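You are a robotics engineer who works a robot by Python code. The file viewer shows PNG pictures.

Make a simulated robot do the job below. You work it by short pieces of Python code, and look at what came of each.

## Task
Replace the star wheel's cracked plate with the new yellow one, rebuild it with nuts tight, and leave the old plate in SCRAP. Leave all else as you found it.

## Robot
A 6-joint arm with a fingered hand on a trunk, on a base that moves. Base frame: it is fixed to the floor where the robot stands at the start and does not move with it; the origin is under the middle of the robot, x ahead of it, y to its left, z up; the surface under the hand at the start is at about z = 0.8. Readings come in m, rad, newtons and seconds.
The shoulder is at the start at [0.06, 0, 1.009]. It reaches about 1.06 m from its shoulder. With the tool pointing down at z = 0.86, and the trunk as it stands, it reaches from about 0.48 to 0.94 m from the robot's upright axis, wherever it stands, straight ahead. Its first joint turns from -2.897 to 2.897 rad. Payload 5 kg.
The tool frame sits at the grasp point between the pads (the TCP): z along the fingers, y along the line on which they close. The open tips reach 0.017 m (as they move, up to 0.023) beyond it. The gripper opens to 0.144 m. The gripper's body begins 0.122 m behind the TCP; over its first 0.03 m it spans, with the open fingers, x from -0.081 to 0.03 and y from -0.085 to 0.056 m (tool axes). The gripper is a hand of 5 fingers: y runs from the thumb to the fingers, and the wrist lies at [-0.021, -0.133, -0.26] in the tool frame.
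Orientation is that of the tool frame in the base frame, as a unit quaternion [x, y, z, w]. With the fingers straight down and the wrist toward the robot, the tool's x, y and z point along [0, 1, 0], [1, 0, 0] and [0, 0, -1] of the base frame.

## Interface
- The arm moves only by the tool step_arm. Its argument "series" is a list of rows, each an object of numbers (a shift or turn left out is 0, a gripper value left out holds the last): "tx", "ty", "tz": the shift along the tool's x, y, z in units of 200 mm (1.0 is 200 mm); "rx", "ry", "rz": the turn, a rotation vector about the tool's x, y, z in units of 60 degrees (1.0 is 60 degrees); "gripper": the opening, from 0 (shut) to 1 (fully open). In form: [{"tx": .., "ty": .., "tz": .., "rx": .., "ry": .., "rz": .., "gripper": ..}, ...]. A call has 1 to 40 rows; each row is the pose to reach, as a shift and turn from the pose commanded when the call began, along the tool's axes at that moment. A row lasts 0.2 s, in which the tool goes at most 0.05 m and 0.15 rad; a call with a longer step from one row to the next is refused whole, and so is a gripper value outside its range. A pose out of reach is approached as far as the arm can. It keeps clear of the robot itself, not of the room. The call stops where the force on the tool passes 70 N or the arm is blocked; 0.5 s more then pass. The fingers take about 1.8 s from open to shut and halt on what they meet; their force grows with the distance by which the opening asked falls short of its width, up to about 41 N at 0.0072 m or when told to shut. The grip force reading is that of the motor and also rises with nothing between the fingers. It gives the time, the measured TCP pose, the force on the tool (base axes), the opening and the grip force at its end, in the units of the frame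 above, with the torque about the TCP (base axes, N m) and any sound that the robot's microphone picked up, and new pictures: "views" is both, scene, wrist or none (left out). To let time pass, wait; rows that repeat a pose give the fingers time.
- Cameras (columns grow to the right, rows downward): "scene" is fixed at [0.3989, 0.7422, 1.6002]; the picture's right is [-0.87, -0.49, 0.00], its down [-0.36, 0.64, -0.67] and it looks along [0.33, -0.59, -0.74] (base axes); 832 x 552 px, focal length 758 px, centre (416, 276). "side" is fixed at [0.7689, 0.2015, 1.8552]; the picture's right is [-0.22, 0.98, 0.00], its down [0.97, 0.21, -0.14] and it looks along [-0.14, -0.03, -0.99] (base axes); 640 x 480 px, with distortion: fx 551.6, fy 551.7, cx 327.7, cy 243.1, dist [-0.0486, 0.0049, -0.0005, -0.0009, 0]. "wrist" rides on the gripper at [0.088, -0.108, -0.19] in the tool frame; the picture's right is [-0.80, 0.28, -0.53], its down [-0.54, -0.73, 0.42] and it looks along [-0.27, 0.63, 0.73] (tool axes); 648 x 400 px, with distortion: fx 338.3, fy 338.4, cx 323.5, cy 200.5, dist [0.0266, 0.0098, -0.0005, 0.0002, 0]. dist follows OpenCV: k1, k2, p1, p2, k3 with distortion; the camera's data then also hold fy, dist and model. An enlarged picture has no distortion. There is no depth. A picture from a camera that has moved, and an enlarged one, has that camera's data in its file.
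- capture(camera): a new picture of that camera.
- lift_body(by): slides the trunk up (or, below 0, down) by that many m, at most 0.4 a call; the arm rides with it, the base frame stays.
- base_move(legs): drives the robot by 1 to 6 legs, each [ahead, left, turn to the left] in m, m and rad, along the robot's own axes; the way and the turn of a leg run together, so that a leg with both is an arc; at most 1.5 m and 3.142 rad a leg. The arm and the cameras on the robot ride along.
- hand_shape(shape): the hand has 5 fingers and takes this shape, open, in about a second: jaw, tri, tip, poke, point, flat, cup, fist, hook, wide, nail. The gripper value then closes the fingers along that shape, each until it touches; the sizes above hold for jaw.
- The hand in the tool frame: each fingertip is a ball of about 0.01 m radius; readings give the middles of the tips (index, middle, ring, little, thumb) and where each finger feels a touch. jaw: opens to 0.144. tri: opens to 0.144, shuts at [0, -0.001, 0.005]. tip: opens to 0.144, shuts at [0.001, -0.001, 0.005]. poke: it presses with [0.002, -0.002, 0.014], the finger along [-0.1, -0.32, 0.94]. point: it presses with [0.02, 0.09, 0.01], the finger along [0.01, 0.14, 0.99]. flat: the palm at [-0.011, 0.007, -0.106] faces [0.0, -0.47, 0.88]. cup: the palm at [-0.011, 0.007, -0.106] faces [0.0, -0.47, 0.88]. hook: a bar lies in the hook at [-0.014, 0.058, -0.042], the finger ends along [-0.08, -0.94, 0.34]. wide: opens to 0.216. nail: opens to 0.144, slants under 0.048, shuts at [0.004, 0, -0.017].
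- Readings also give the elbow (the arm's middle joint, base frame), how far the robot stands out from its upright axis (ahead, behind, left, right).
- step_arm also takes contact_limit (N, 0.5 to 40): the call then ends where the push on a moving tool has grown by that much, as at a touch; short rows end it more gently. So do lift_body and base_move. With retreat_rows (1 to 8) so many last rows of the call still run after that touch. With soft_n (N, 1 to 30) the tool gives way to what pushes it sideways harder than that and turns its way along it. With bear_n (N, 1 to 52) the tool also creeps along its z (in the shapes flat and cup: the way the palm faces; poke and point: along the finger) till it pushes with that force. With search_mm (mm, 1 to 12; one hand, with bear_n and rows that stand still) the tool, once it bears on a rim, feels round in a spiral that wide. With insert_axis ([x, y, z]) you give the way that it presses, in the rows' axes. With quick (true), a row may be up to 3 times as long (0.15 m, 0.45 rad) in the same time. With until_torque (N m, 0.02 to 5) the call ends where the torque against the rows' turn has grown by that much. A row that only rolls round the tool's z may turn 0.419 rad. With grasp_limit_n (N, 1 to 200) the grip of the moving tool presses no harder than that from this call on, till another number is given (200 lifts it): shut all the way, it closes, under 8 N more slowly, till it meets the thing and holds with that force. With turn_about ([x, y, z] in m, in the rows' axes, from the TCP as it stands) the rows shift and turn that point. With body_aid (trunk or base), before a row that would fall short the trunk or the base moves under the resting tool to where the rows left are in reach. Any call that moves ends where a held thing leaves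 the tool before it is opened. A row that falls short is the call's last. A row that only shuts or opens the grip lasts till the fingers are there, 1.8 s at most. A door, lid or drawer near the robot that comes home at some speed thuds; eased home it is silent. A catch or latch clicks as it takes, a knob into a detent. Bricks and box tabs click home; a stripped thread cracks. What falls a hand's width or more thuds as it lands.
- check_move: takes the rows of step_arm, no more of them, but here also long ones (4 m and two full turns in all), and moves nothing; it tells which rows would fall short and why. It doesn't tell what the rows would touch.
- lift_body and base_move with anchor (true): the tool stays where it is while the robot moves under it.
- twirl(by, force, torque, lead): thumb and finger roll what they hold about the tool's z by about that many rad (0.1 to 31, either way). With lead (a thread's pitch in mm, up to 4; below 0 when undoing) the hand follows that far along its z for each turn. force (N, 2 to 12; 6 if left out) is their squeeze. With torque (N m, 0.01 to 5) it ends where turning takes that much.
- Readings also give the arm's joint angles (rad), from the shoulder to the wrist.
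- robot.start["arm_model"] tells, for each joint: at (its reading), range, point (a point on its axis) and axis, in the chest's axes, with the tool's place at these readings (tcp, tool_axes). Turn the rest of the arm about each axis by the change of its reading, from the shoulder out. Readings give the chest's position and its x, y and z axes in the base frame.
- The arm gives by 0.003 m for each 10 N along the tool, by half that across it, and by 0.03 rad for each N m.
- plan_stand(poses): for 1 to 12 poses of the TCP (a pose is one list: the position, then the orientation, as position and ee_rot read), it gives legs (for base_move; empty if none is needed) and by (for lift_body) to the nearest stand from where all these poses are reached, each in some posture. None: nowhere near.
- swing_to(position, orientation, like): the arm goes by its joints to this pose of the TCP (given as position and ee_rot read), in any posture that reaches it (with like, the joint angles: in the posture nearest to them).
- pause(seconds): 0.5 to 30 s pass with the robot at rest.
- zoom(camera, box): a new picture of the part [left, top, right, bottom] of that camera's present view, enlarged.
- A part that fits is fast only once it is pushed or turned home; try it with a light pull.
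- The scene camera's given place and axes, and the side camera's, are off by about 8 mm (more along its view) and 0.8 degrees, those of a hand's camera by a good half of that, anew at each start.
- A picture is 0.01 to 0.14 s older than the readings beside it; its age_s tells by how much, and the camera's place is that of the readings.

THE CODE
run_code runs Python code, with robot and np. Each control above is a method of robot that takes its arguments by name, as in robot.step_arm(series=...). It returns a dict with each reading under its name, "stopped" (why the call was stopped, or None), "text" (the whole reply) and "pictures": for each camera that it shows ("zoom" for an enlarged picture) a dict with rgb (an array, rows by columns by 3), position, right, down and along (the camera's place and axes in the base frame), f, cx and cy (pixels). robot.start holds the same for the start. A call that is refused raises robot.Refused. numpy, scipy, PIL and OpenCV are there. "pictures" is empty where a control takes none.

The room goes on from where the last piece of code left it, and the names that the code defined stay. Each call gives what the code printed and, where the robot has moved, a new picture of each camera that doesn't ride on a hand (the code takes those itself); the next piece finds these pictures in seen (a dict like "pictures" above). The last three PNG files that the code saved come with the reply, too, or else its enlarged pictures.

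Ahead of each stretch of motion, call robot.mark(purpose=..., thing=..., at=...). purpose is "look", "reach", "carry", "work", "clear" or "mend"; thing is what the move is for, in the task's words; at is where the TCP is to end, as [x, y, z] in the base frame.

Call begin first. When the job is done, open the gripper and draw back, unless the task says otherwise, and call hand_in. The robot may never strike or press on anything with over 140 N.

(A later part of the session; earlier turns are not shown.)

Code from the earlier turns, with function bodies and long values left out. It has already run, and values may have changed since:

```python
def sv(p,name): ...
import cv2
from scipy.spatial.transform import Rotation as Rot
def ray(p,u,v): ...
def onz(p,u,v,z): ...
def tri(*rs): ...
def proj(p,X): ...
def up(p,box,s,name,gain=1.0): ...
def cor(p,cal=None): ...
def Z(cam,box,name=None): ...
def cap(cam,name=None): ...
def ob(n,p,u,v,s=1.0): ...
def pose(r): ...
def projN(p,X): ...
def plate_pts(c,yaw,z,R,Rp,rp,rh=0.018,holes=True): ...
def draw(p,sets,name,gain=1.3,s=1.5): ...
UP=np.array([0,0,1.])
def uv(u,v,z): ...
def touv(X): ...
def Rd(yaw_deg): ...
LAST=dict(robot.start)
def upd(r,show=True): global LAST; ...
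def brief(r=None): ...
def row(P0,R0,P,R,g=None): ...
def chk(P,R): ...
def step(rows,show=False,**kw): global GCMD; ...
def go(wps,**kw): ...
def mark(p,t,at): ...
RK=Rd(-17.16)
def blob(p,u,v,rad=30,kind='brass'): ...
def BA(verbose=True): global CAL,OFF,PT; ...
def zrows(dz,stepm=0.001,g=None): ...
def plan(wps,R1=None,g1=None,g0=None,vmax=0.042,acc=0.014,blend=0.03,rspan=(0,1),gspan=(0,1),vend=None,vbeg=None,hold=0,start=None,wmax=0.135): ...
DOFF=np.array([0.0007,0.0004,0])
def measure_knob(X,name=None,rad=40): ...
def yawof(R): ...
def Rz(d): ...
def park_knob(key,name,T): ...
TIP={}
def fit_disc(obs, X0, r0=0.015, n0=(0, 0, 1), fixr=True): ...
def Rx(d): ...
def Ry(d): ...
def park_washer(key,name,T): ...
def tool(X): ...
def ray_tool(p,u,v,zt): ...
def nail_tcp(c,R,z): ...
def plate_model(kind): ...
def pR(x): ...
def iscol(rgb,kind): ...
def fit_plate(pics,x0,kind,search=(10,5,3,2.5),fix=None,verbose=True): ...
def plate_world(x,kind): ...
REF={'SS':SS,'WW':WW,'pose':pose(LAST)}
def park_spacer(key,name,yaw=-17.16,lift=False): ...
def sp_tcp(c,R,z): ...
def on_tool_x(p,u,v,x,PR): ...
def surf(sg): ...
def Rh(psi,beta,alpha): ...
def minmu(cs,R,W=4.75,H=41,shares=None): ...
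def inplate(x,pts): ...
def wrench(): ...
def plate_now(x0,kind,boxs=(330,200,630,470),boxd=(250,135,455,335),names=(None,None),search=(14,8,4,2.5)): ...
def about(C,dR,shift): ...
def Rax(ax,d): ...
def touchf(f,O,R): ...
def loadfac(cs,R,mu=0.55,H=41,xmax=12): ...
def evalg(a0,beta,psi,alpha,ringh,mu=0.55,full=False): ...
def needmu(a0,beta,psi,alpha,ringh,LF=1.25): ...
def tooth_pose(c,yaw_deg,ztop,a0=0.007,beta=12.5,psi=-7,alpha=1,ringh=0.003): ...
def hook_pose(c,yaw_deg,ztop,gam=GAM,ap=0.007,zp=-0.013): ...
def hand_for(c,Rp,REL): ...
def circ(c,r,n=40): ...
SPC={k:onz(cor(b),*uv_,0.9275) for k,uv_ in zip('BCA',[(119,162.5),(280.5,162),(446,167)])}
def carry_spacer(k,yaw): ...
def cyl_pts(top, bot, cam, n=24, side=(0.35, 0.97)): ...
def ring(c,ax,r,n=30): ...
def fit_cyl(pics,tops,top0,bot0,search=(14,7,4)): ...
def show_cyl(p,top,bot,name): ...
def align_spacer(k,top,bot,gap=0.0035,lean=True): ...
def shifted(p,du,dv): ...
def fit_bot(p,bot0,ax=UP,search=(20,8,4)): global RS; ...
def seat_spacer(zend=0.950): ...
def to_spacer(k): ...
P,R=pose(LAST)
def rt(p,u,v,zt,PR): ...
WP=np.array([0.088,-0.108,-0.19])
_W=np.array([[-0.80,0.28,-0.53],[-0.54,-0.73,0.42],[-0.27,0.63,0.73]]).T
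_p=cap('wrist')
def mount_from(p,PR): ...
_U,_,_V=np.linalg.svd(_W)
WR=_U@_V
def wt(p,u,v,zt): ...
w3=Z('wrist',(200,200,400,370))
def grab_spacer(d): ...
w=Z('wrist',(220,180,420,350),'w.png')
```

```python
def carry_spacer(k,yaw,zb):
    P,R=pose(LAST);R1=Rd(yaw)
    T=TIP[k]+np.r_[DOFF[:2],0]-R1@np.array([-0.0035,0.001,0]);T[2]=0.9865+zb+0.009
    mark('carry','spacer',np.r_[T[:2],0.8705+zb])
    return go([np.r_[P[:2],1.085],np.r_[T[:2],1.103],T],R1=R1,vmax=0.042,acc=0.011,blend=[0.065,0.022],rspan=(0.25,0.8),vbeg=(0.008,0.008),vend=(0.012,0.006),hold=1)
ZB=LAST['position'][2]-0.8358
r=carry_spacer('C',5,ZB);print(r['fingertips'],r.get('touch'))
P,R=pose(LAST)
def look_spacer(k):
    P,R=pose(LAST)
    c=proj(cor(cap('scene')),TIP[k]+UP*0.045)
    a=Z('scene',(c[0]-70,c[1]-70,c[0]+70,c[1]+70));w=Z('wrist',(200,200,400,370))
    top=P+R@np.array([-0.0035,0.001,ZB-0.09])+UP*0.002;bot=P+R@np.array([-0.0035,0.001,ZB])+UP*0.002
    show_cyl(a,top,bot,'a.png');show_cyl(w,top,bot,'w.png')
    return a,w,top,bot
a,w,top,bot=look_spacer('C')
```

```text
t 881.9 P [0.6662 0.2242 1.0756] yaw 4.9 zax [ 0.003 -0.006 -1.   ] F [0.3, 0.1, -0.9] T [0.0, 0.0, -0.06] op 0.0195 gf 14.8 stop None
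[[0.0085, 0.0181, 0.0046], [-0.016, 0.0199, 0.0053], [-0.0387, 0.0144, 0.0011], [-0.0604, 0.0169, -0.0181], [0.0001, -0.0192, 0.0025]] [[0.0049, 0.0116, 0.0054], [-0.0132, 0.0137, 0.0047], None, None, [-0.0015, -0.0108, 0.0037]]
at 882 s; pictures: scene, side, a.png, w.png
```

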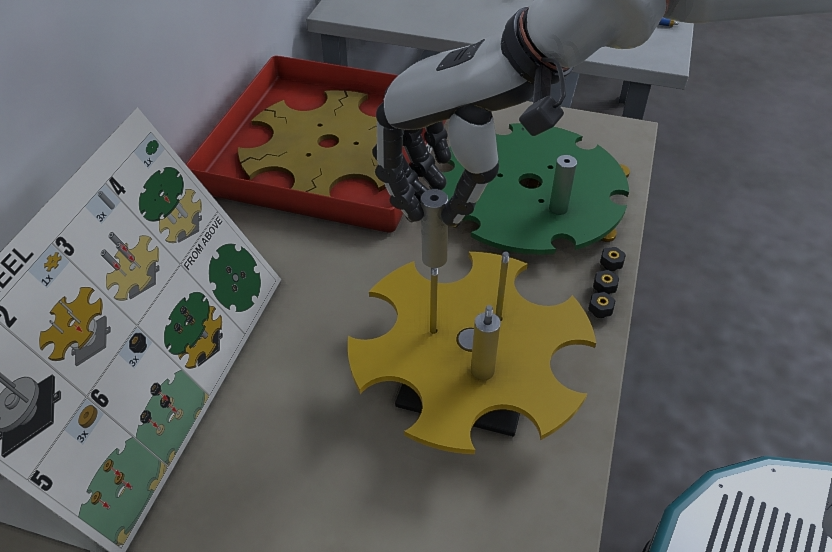

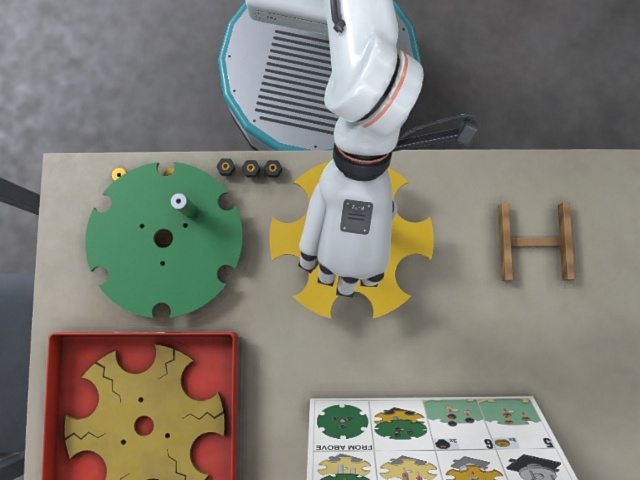

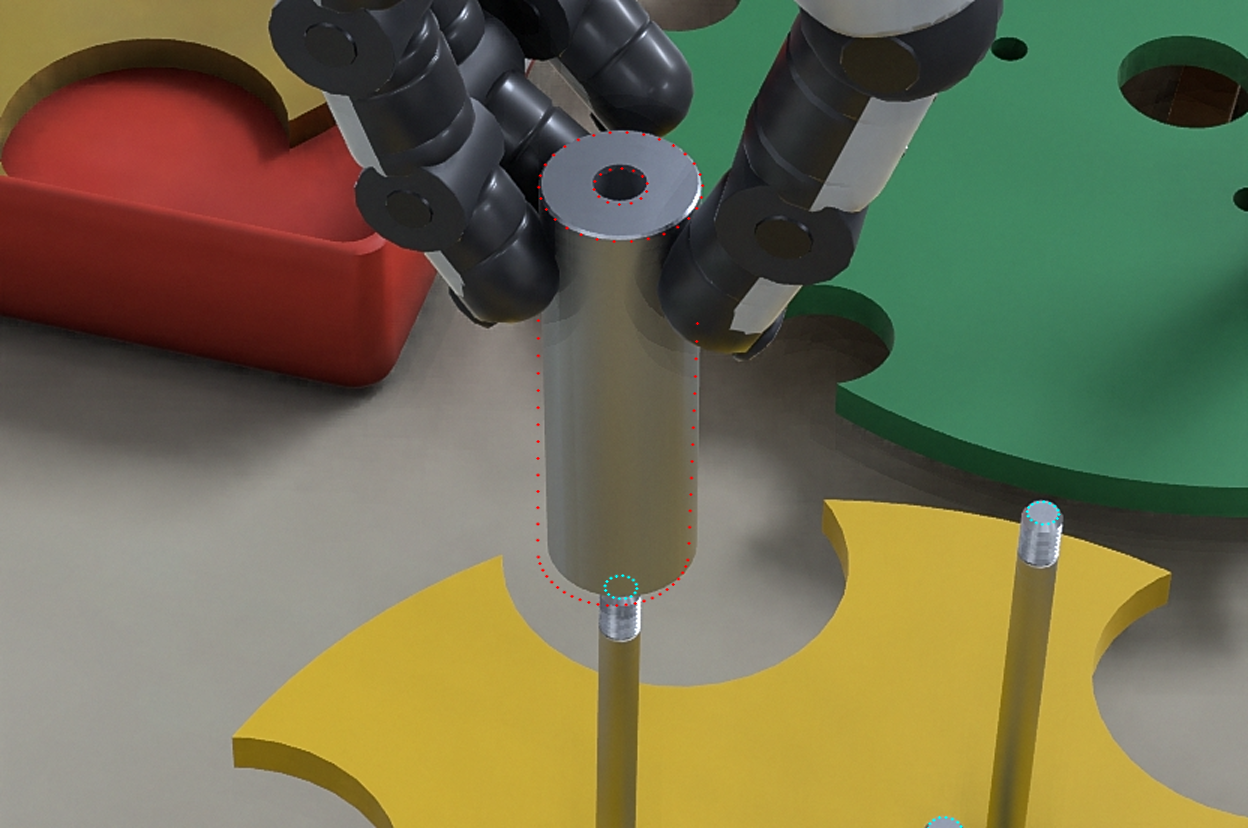

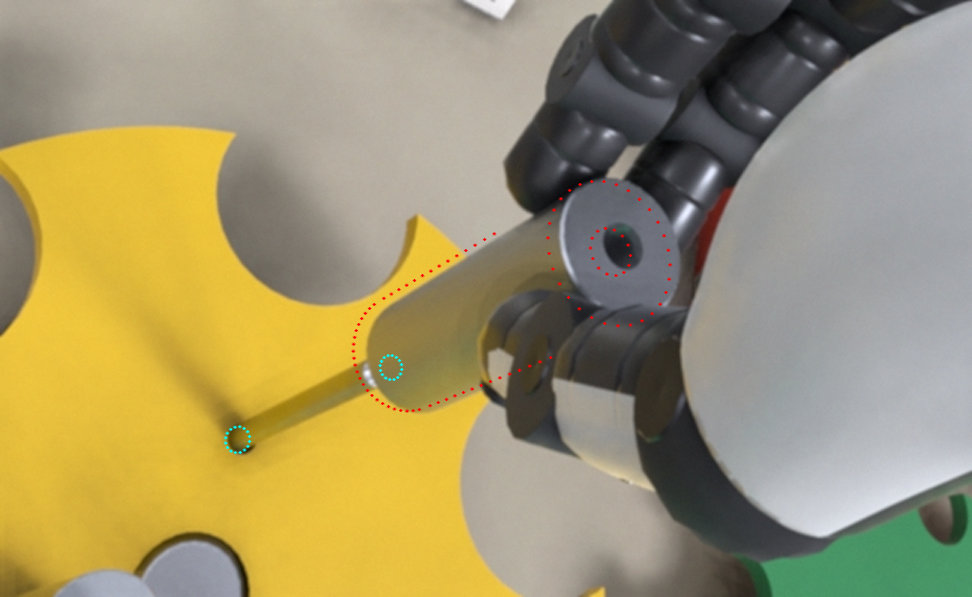

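```python
def meas_bot(k,zb,name='a.png'):
    P,R=pose(LAST);z=P[2]-zb+0.001
    c=proj(cor(cap('scene')),np.r_[TIP[k][:2],z+0.006])
    a2=Z('scene',(c[0]-27,c[1]-27,c[0]+27,c[1]+27))
    bt=fit_bot(a2,np.r_[TIP[k][:2],z],search=(30,12,5));print('offset mm',((bt-TIP[k])*1000).round(2))
    show_cyl(a2,bt+UP*0.09,bt,name);return bt
bt=meas_bot('C',ZB)
tp=onz(cor(a),620/1.5-.17,183/1.5-.17,bt[2]+0.09);print('top-bot',((tp-bt)*1000).round(1))
for sh in ((0,0),(1,0.5)):
    t_,b_=fit_cyl([a,shifted(w,*sh)],[(620/1.5-.17,183/1.5-.17),(622/1.5-.17,246/1.5-.17)],tp,bt,search=(10,5,3));print(((b_-TIP['C'])*1000).round(1))
show_cyl(w,tp,bt,'w.png')
```

```text
r 0.0140 n 51 med px 0.65
offset mm [ 0.98 -1.81  9.82]
top-bot [ 0.7  2.2 90. ]
top [0.6677 0.2206 1.0885] bot [0.6673 0.2178 0.9986] lean deg [-0.24 -1.81] med 0.11
[ 0.5 -1.  11.4]
top [0.6674 0.2212 1.0891] bot [0.667  0.2183 0.9991] lean deg [-0.21 -1.86] med 0.13
[ 0.3 -0.5 12. ]
at 882 s; pictures: a.png, w.png
```

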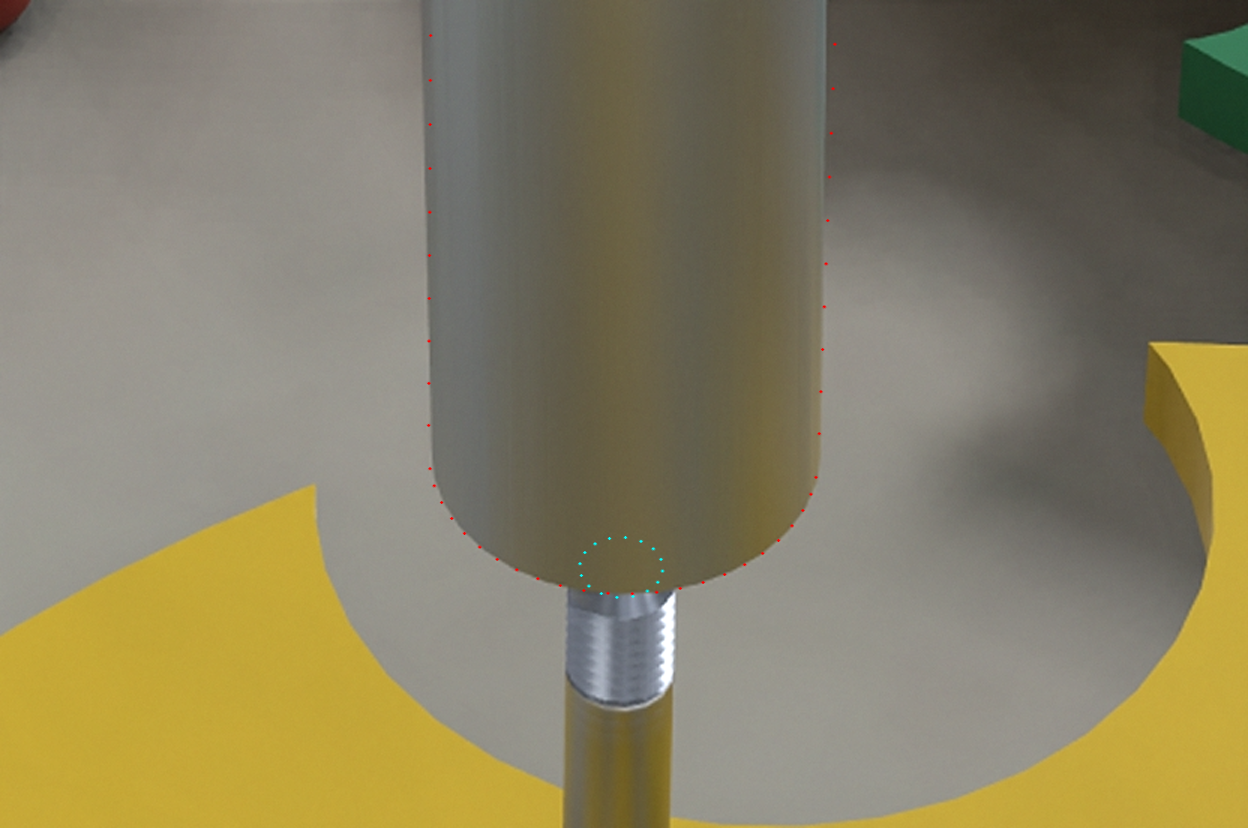

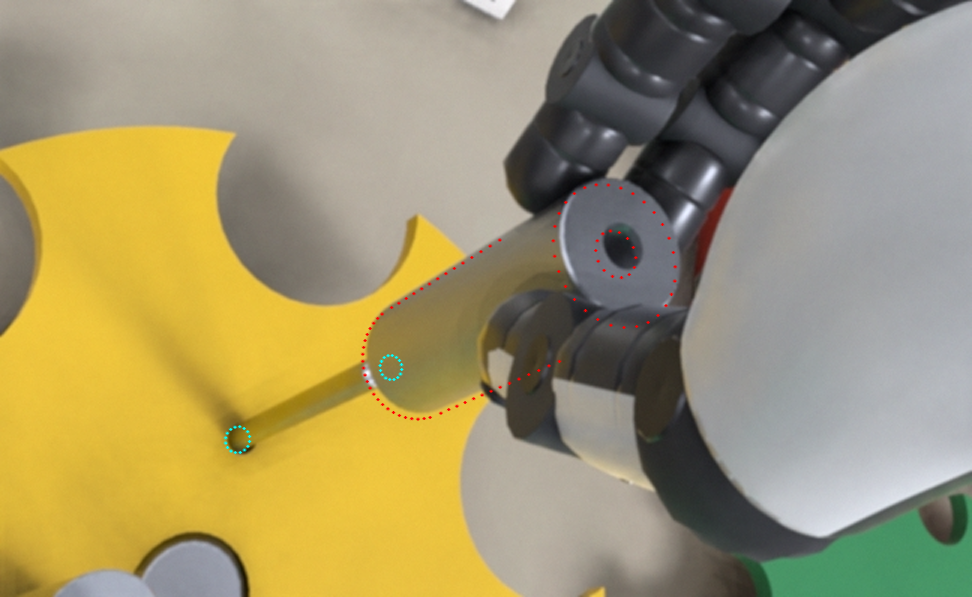

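```python
def start_spacer(d,gap):
    P,R=pose(LAST);d=np.array([d[0],d[1],0])
    mark('carry','spacer',np.r_[P[:2]+d[:2],0.8705+ZB])
    dz=[gap*0.35,gap*0.7]+list(gap+np.array([-0.0015,0,0.0012,0.0025,0.004,0.006,0.009,0.013]))
    return step([row(P,R,P+d-UP*z,R) for z in dz],contact_limit=3.5)
r=start_spacer((-0.0007,0.0014),0.009)
if r['stopped'] is None:
    P,R=pose(LAST);dR=Rot.from_rotvec(np.radians([1.6,-0.3,0])).as_matrix()
    B_=P-UP*(P[2]-0.9865);P1=B_+dR@(P-B_);print(P1-P)
    r=go([P1-UP*0.015,np.r_[P1[:2],0.8705+ZB-0.002]],R1=dR@R,rspan=(0,0.2),vmax=0.005,acc=0.004,vend=(0.006,0.002),contact_limit=5,blend=0.005)
print(r['fingertips'],r.get('touch'))
a=Z('scene',(380,190,530,370),'a.png');w=Z('wrist',(200,180,400,350),'w.png')
```

```text
t 884.4 P [0.6651 0.2246 1.053 ] yaw 4.9 zax [ 0.003 -0.006 -1.   ] F [0.8, -0.5, -0.4] T [0.0, 0.0, 0.02] op 0.0195 gf 15.0 stop None
[-3.48146342e-04 -1.85678049e-03 -2.68387969e-05]
t 889.4 P [0.6646 0.2238 0.9501] yaw 4.9 zax [ 0.01   0.023 -1.   ] F [2.5, 0.3, 2.5] T [0.03, -0.02, 0.0] op 0.0183 gf 15.4 stop None
[[0.0085, 0.0181, 0.0046], [-0.0144, 0.0198, 0.0051], [-0.0387, 0.0144, 0.0011], [-0.0604, 0.0169, -0.0181], [0.0, -0.0191, 0.0039]] [[0.0052, 0.0124, 0.0057], [-0.0124, 0.0137, 0.0054], None, None, [-0.0026, -0.0109, 0.0039]]
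at 889 s; pictures: scene, side, a.png, w.png
```

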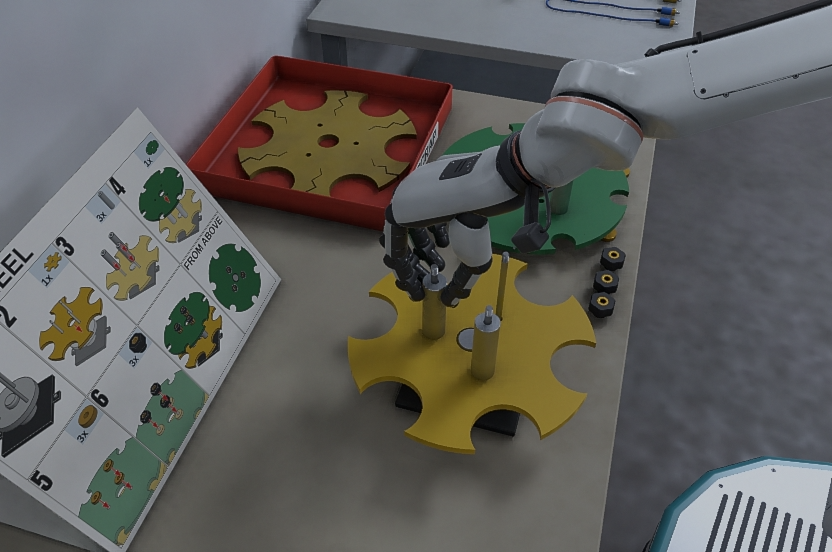

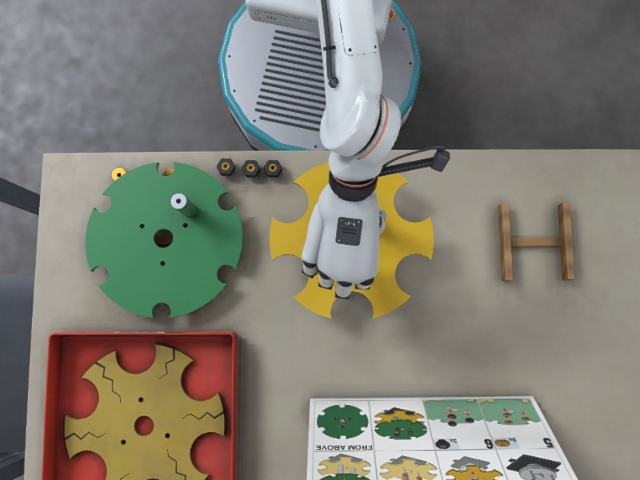

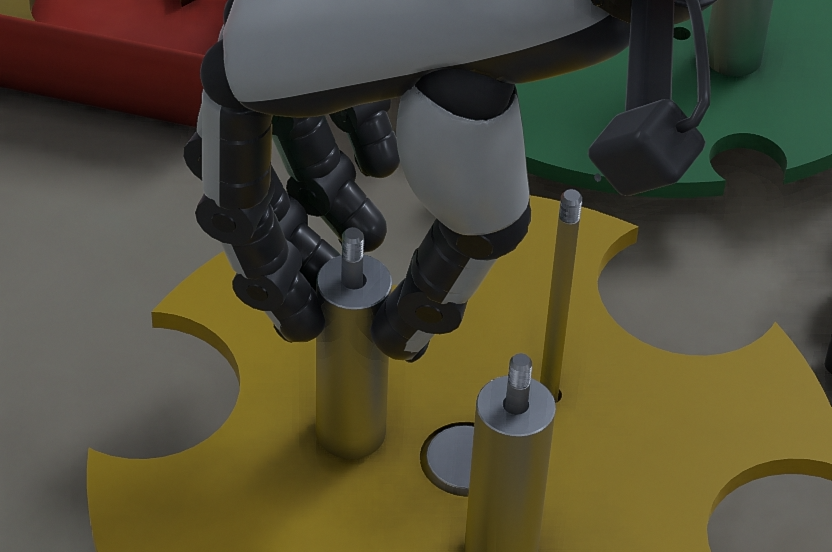

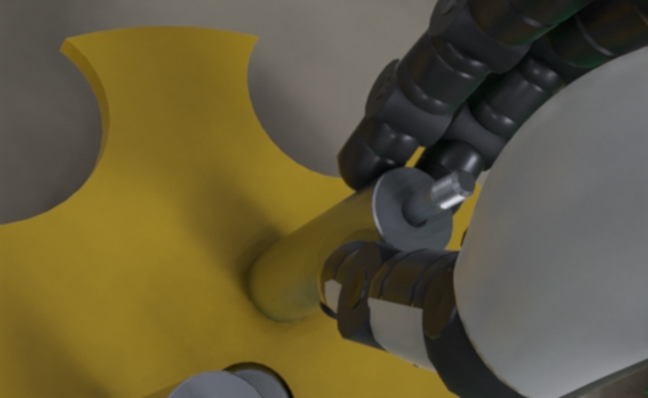

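```python
def to_spacer(k):
    P,R=pose(LAST)
    mark('clear','spacer',np.r_[P[:2],1.03])
    step([{'gripper':0.33}])
    P,R=pose(LAST)
    T=SPC[k]+np.array([0.0004,0.0031,0]);T[2]=0.9172
    mark('reach','spacer',T)
    return go([np.r_[P[:2],1.04],np.r_[T[:2],1.005],T+UP*0.009],R1=RK,g1=0.36,g0=0.33,vmax=0.045,blend=[0.03,0.06],rspan=(0.22,0.85),gspan=(0.3,0.33),vbeg=(0.02,0.02),vend=(0.02,0.01),hold=1)
r=to_spacer('A')
w=Z('wrist',(220,180,420,350),'w.png')
def dark_hole(p,u,v,rad=28):
    im=np.asarray(p['rgb']).astype(float).sum(2);yy,xx=np.mgrid[:im.shape[0],:im.shape[1]];m=(xx-u)**2+(yy-v)**2<rad**2
    thr=(np.percentile(im[m],10)+np.percentile(im[m],80))/2;mm=((im<thr)&m).astype(np.uint8)
    cs,_=cv2.findContours(mm,cv2.RETR_EXTERNAL,cv2.CHAIN_APPROX_NONE);c=cv2.convexHull(max(cs,key=cv2.contourArea));M=cv2.moments(c)
    return np.array([M['m10']/M['m00'],M['m01']/M['m00']])
h=dark_hole(w,*proj(cor(w),SPC['A']));print(h,wt(w,*h,LAST['position'][2]-0.9265),tool(SPC['A']))
```

```text
t 891.3 P [0.6647 0.2236 0.9501] yaw 4.9 zax [ 0.009  0.022 -1.   ] F [0.0, 1.0, -0.1] T [-0.01, -0.01, -0.04] op 0.047 gf 0.0 stop None
t 895.3 P [ 0.6287 -0.0958  0.9228] yaw -17.2 zax [-0.001  0.002 -1.   ] F [-1.0, 0.3, -0.2] T [-0.03, -0.02, 0.01] op 0.0512 gf 0.0 stop None
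[350.68489583 218.99884259] [-0.0037  0.0018 -0.0037] [-0.0049  0.0015 -0.0047]
at 895 s; pictures: scene, side, w.png
```

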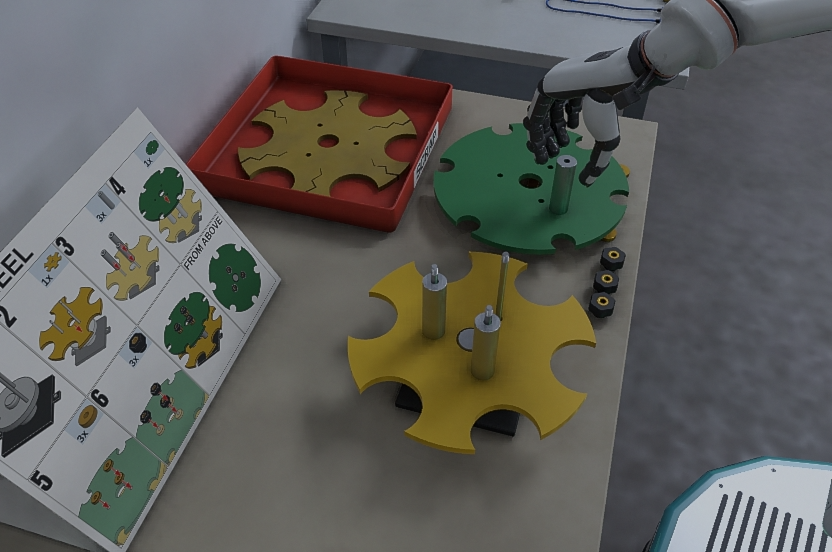

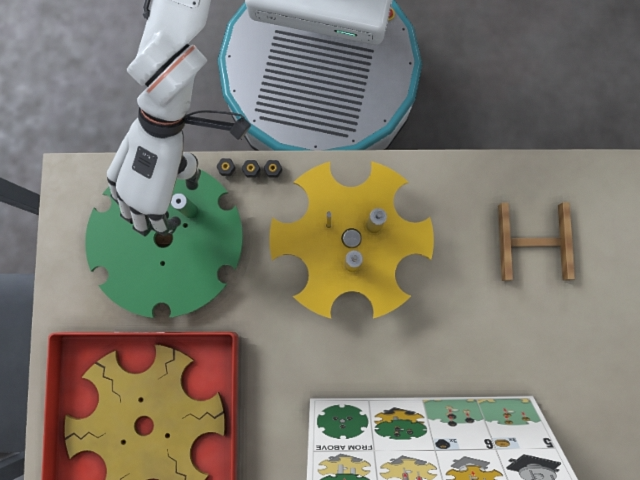

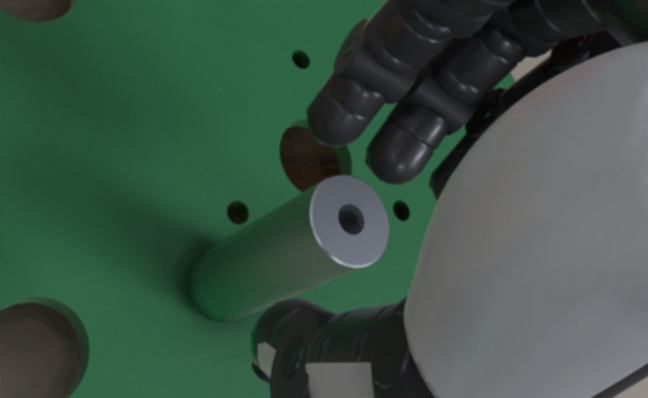

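```python
r=grab_spacer((0.0,-0.0003))
tch=r.get('touch') or [None]*5
if r['grip_force']>10 and tch[0] and tch[1] and tch[4]:
    ZB=LAST['position'][2]-0.8358
    r=carry_spacer('A',-17.16,ZB);print(r['fingertips'],r.get('touch'))
    a,w,top,bot=look_spacer('A')
    bt=meas_bot('A',ZB,'b.png')
```

```text
t 896.3 P [ 0.6288 -0.0958  0.9172] yaw -17.2 zax [-0.001  0.004 -1.   ] F [-0.3, 0.4, -0.5] T [0.04, 0.03, 0.03] op 0.0512 gf 0.1 stop None
t 899.0 P [ 0.6292 -0.0984  0.9166] yaw -17.2 zax [-0.001  0.004 -1.   ] F [0.1, -0.1, -0.3] T [0.01, 0.0, 0.05] op 0.0158 gf 13.2 stop None
[[0.0089, 0.0126, 0.0062], [-0.0159, 0.0177, 0.0058], [-0.0386, 0.0101, 0.0011], [-0.061, 0.0129, -0.0181], [-0.0002, -0.0227, 0.0038]] [[0.0041, 0.0065, 0.006], [-0.012, 0.0118, 0.0064], None, None, [-0.0012, -0.0137, 0.0038]]
t 903.2 P [0.607  0.1677 1.0775] yaw -17.2 zax [-0.001  0.004 -1.   ] F [-0.3, -0.2, -1.9] T [0.01, -0.02, -0.01] op 0.0157 gf 15.0 stop None
[[0.0089, 0.012, 0.0054], [-0.0149, 0.0176, 0.0062], [-0.0386, 0.0101, 0.0011], [-0.061, 0.0129, -0.0181], [-0.0002, -0.0227, 0.0038]] [[0.0051, 0.0075, 0.0061], [-0.0131, 0.0112, 0.0053], None, None, [-0.0009, -0.0136, 0.0041]]
r 0.0140 n 51 med px 0.33
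offset mm [-2.25 -1.49 10.18]
at 903 s; pictures: scene, side, a.png, w.png, b.png
```

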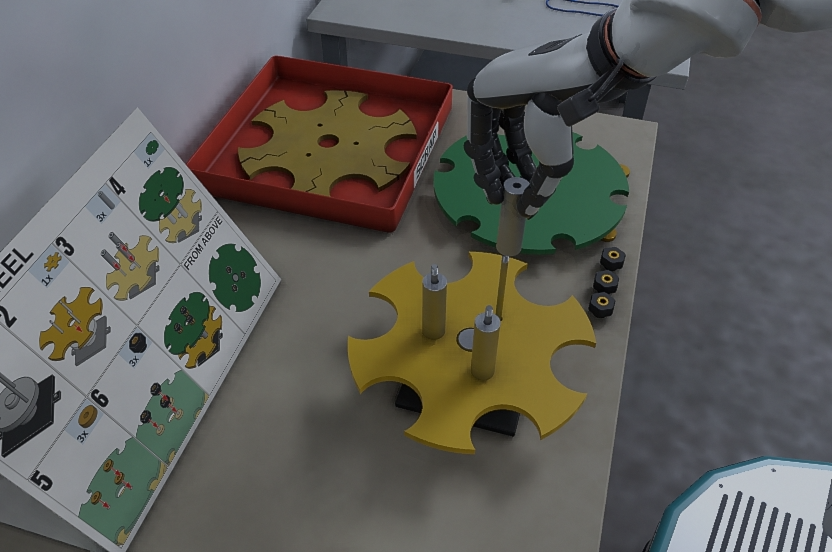

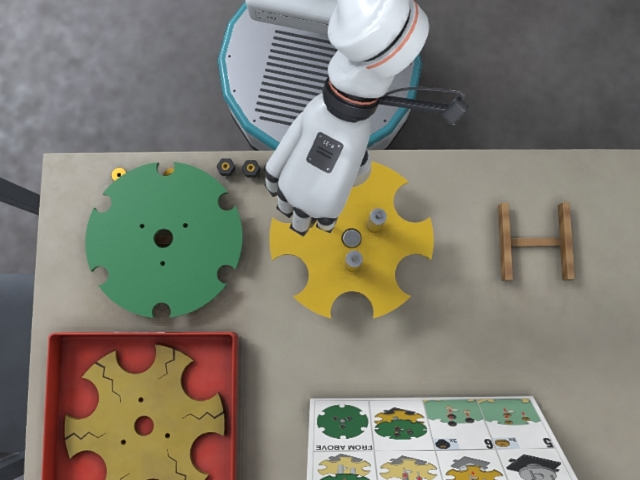

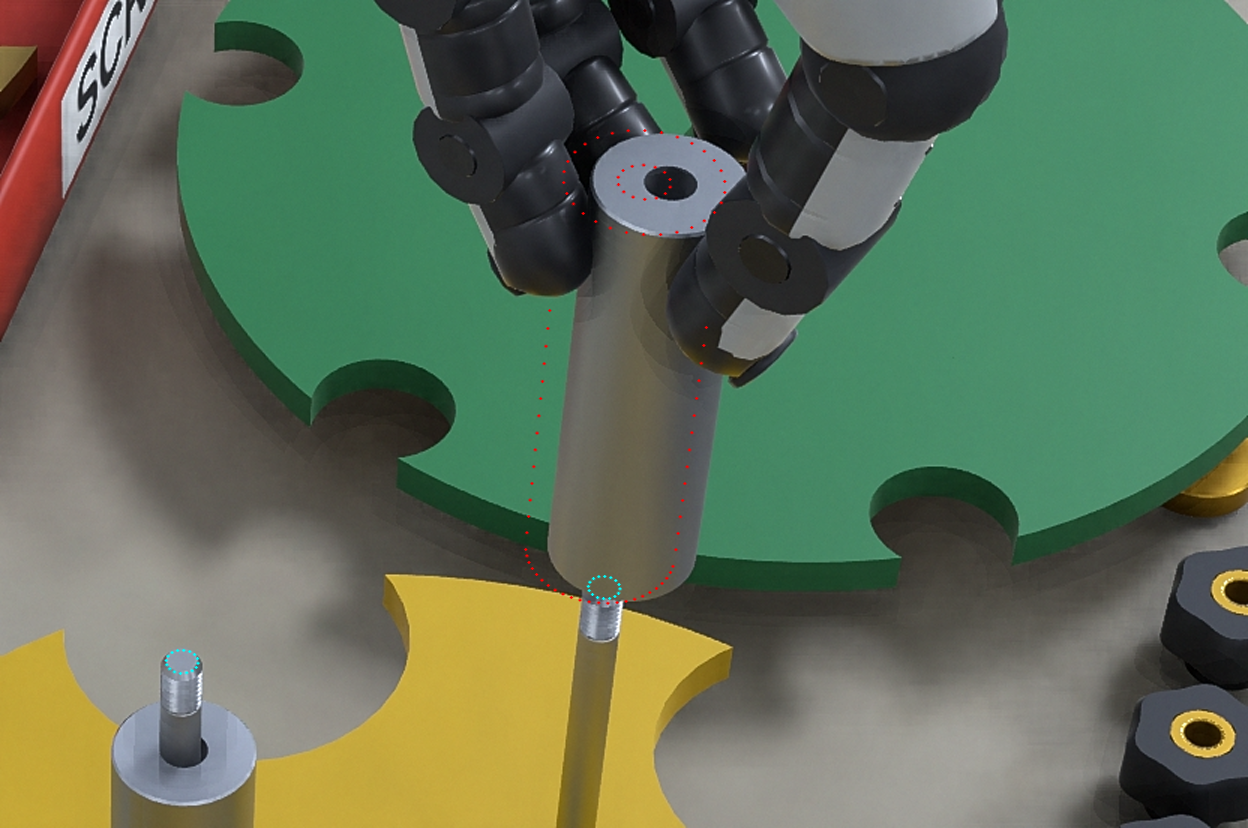

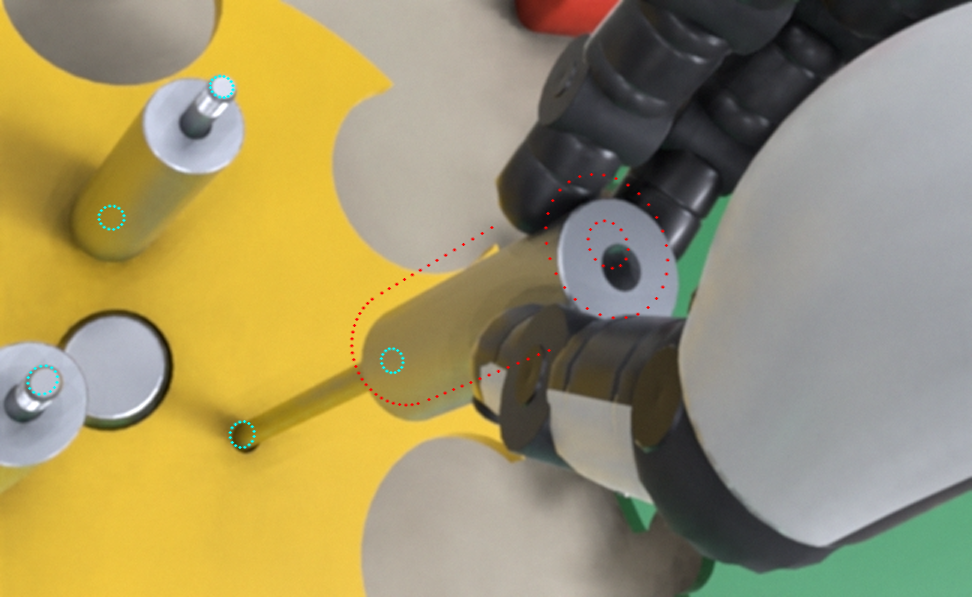

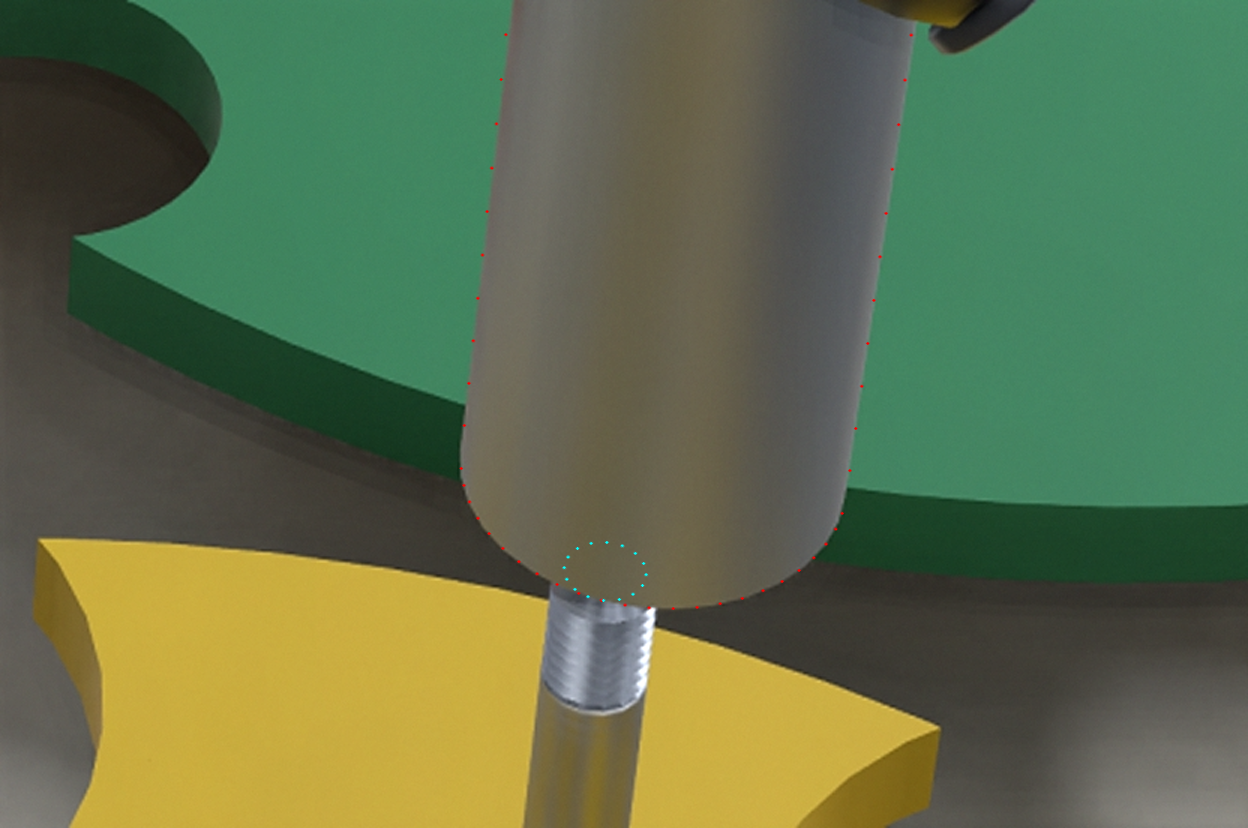

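```python
tp=onz(cor(a),670.5/1.5-.17,183/1.5-.17,bt[2]+0.09);ln=tp-bt;print('top-bot',(ln*1000).round(1))
r=start_spacer((0.0024,0.0011),0.0095)
if r['stopped'] is None:
    P,R=pose(LAST);dR=Rot.from_rotvec(np.cross(ln/0.09,UP)).as_matrix()
    B_=P-UP*(P[2]-0.9865);P1=B_+dR@(P-B_);print(P1-P)
    r=go([P1-UP*0.015,np.r_[P1[:2],0.8705+ZB-0.002]],R1=dR@R,rspan=(0,0.2),vmax=0.005,acc=0.004,vend=(0.006,0.002),contact_limit=5,blend=0.005)
print(r['fingertips'],r.get('touch'))
a=Z('scene',(410,190,570,370),'a.png');w=Z('wrist',(200,180,400,350),'w.png')
```

```text
top-bot [-0.5 -0.1 90. ]
t 905.9 P [0.6101 0.1683 1.0552] yaw -17.2 zax [-0.001  0.002 -1.   ] F [-0.6, 0.0, 0.1] T [0.01, -0.04, 0.03] op 0.0162 gf 15.0 stop None
[ 3.79399397e-04  5.34284968e-05 -1.06841083e-06]
t 906.9 P [0.6105 0.1684 1.0549] yaw -17.2 zax [-0.001  0.002 -1.   ] F [0.2, -0.5, 1.4] T [0.0, -0.01, 0.03] op 0.0167 gf 14.7 stop stopped in row 3: the force on the tool changed by as much as was asked; the commanded pose now lies on the row's line, as far along as the tool got
[[0.0093, 0.0139, 0.0073], [-0.0161, 0.0177, 0.0048], [-0.0386, 0.0101, 0.0011], [-0.061, 0.0129, -0.0181], [0.0003, -0.0216, 0.0038]] [[0.006, 0.0066, 0.0064], [-0.014, 0.01, 0.0045], None, None, [-0.0014, -0.0135, 0.004]]
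at 907 s; pictures: scene, side, a.png, w.png
```

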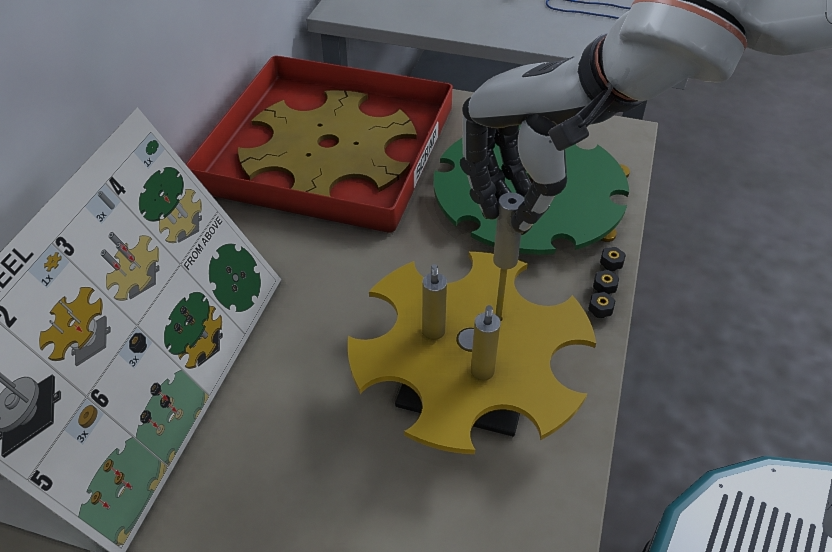

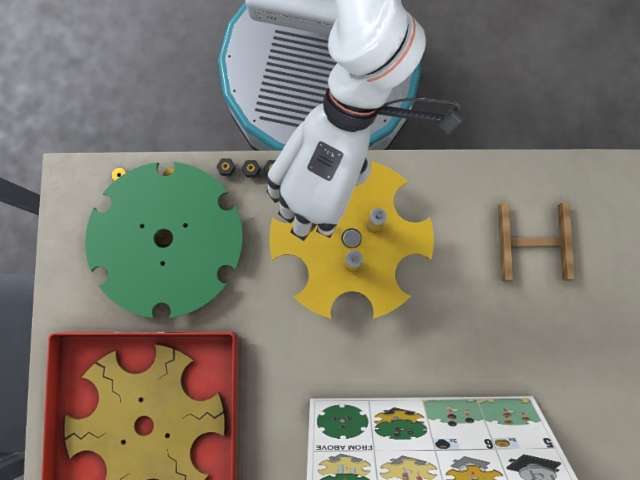

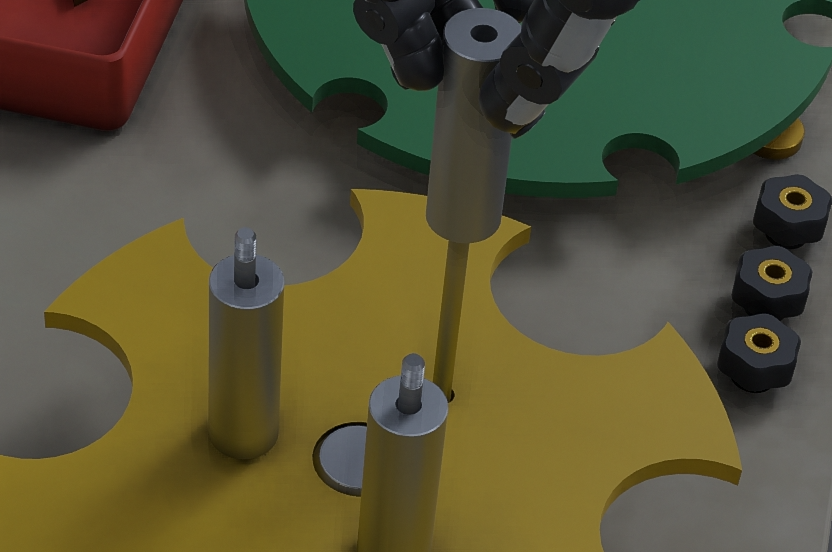

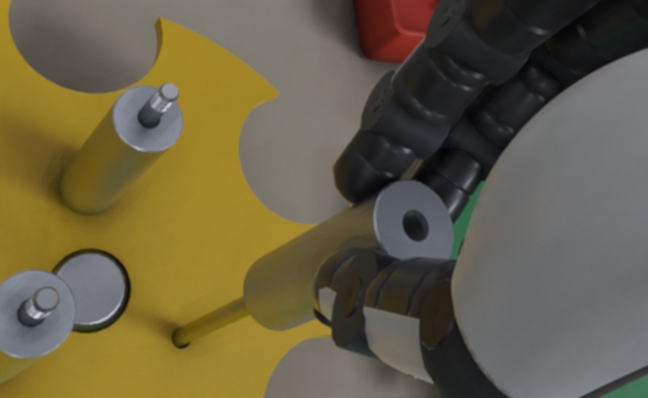

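```python
print(LAST['text'])
bt=meas_bot('A',ZB,'b.png')
a3=Z('scene',(455,175,555,275),'a.png')
h=dark_hole(a3,*proj(cor(a3),bt+UP*0.09),rad=40);tp=onz(cor(a3),*h,bt[2]+0.09);print(h,((tp-TIP['A'])*1000).round(1))
```

```text
clock: 906.9
position: [0.6105, 0.1684, 1.0549]
ee_rot: [0.805, 0.594, 0.0, -0.001]
ft_force: [0.2, -0.5, 1.4]
wrist_torque: [0.0, -0.01, 0.03]
opening: 0.0167
grip_force: 14.7
shape: jaw
fingertips: [[0.0093, 0.0139, 0.0073], [-0.0161, 0.0177, 0.0048], [-0.0386, 0.0101, 0.0011], [-0.061, 0.0129, -0.0181], [0.0003, -0.0216, 0.0038]]
touch: [[0.006, 0.0066, 0.0064], [-0.014, 0.01, 0.0045], -, -, [-0.0014, -0.0135, 0.004]]
joint angles: [-0.421, 0.019, 0.0, 1.758, -0.806, 1.075, 0.656]
elbow: [0.1027, 0.0159, 1.3629]
joints allow a turn about the tool's z of: [1.571, -2.443]
trunk travel left (down, up): [-0.418, 0.172]
robot x, y, heading: [-0.0038, 0.0039, 0.002]
stands out: [0.68, 0.319, 0.319, 0.319]
chest position: [0.0008, 0.0005, 1.0077]
chest axes: [[1.0, 0.0, -0.0007], [0.0, 1.0, -0.0008], [0.0007, 0.0008, 1.0]]
stopped in row 3: the force on the tool changed by as much as was asked; the commanded pose now lies on the row's line, as far along as the tool got
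r 0.0140 n 52 med px 0.27
offset mm [  0.07  -1.74 -12.42]
[455.2407097  142.72729813] [ 0.6 -1.6 77.6]
at 907 s; pictures: b.png, a.png
```

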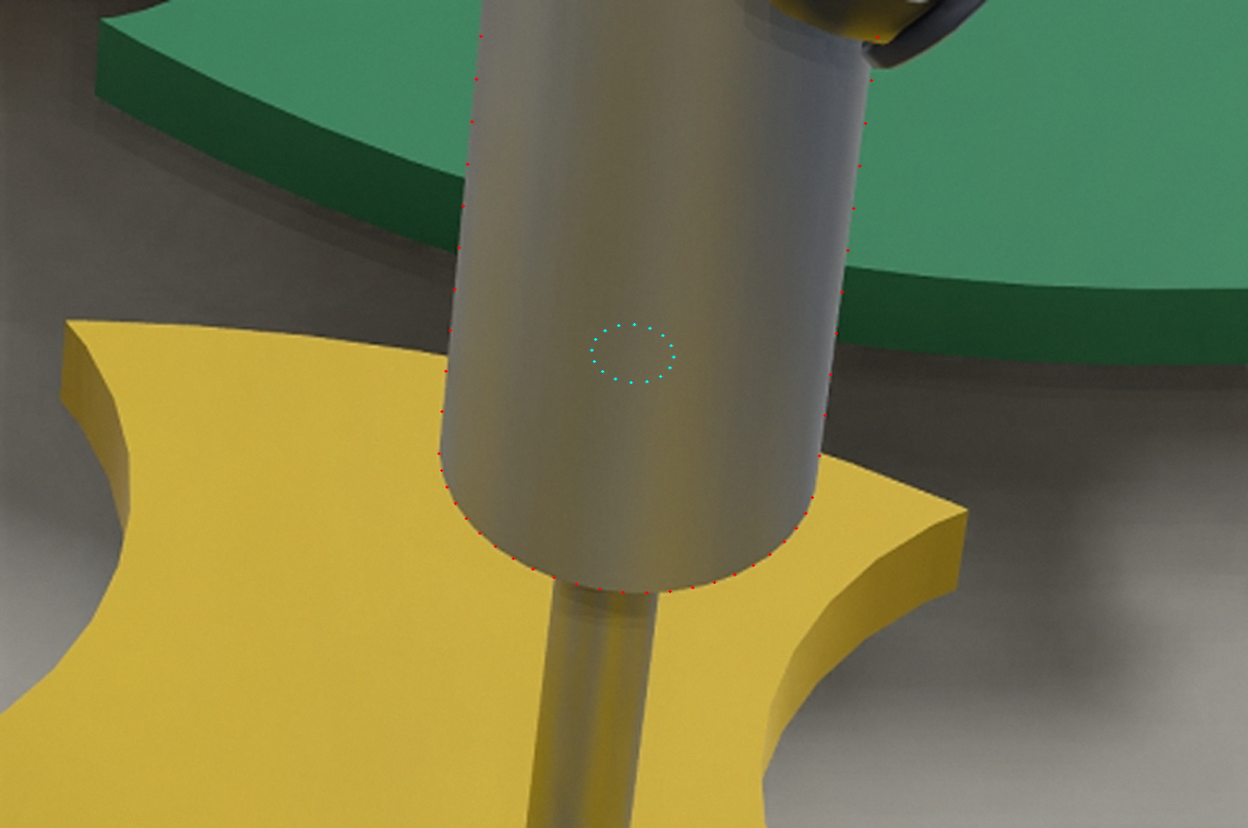

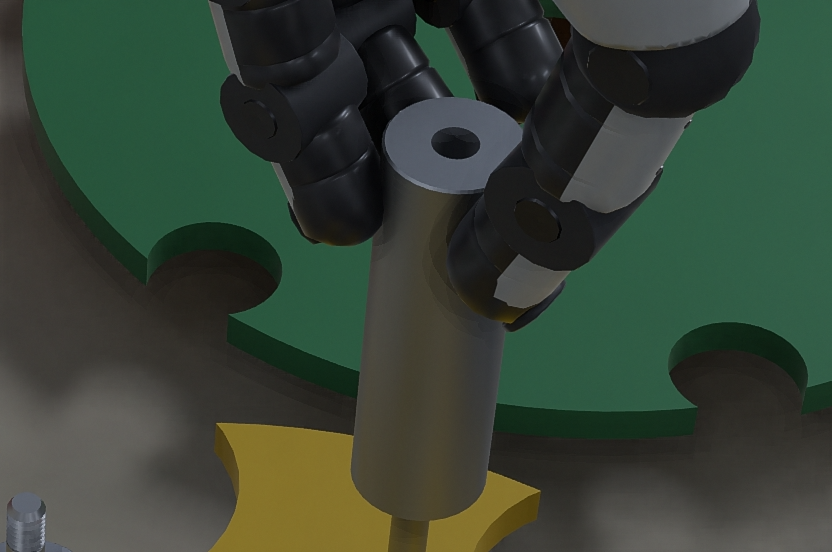

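```python
P,R=pose(LAST);d=np.array([0.0001,0.0012,0])
mark('carry','spacer',np.r_[P[:2]+d[:2],0.8705+ZB])
rows=[row(P,R,P+d+UP*0.001,R)]*2+[row(P,R,P+d-UP*z,R) for z in [0.0005,0.002,0.004]+list(np.arange(0.008,P[2]-(0.8705+ZB)-0.004,0.005))+[P[2]-(0.8705+ZB)+e for e in (-0.002,0,0.002)]]
r=step(rows,contact_limit=5);print(r['fingertips'],r.get('touch'))
a=Z('scene',(410,190,570,370),'a.png');w=Z('wrist',(200,180,400,350),'w.png')
```

```text
t 908.7 P [0.61   0.1693 1.0548] yaw -17.2 zax [-0.004  0.002 -1.   ] F [0.9, 0.1, -0.6] T [0.01, -0.02, 0.02] op 0.0171 gf 15.6 stop stopped in row 7: the force on the tool changed by as much as was asked; the commanded pose now lies on the row's line, as far along as the tool got
[[0.0082, 0.0124, 0.0061], [-0.0157, 0.0185, 0.0053], [-0.0386, 0.0101, 0.0011], [-0.061, 0.0129, -0.0181], [-0.0008, -0.0221, 0.0027]] [[0.0038, 0.0078, 0.0059], [-0.0141, 0.0101, 0.0052], None, None, [-0.0019, -0.0133, 0.0035]]
at 909 s; pictures: scene, side, a.png, w.png
```

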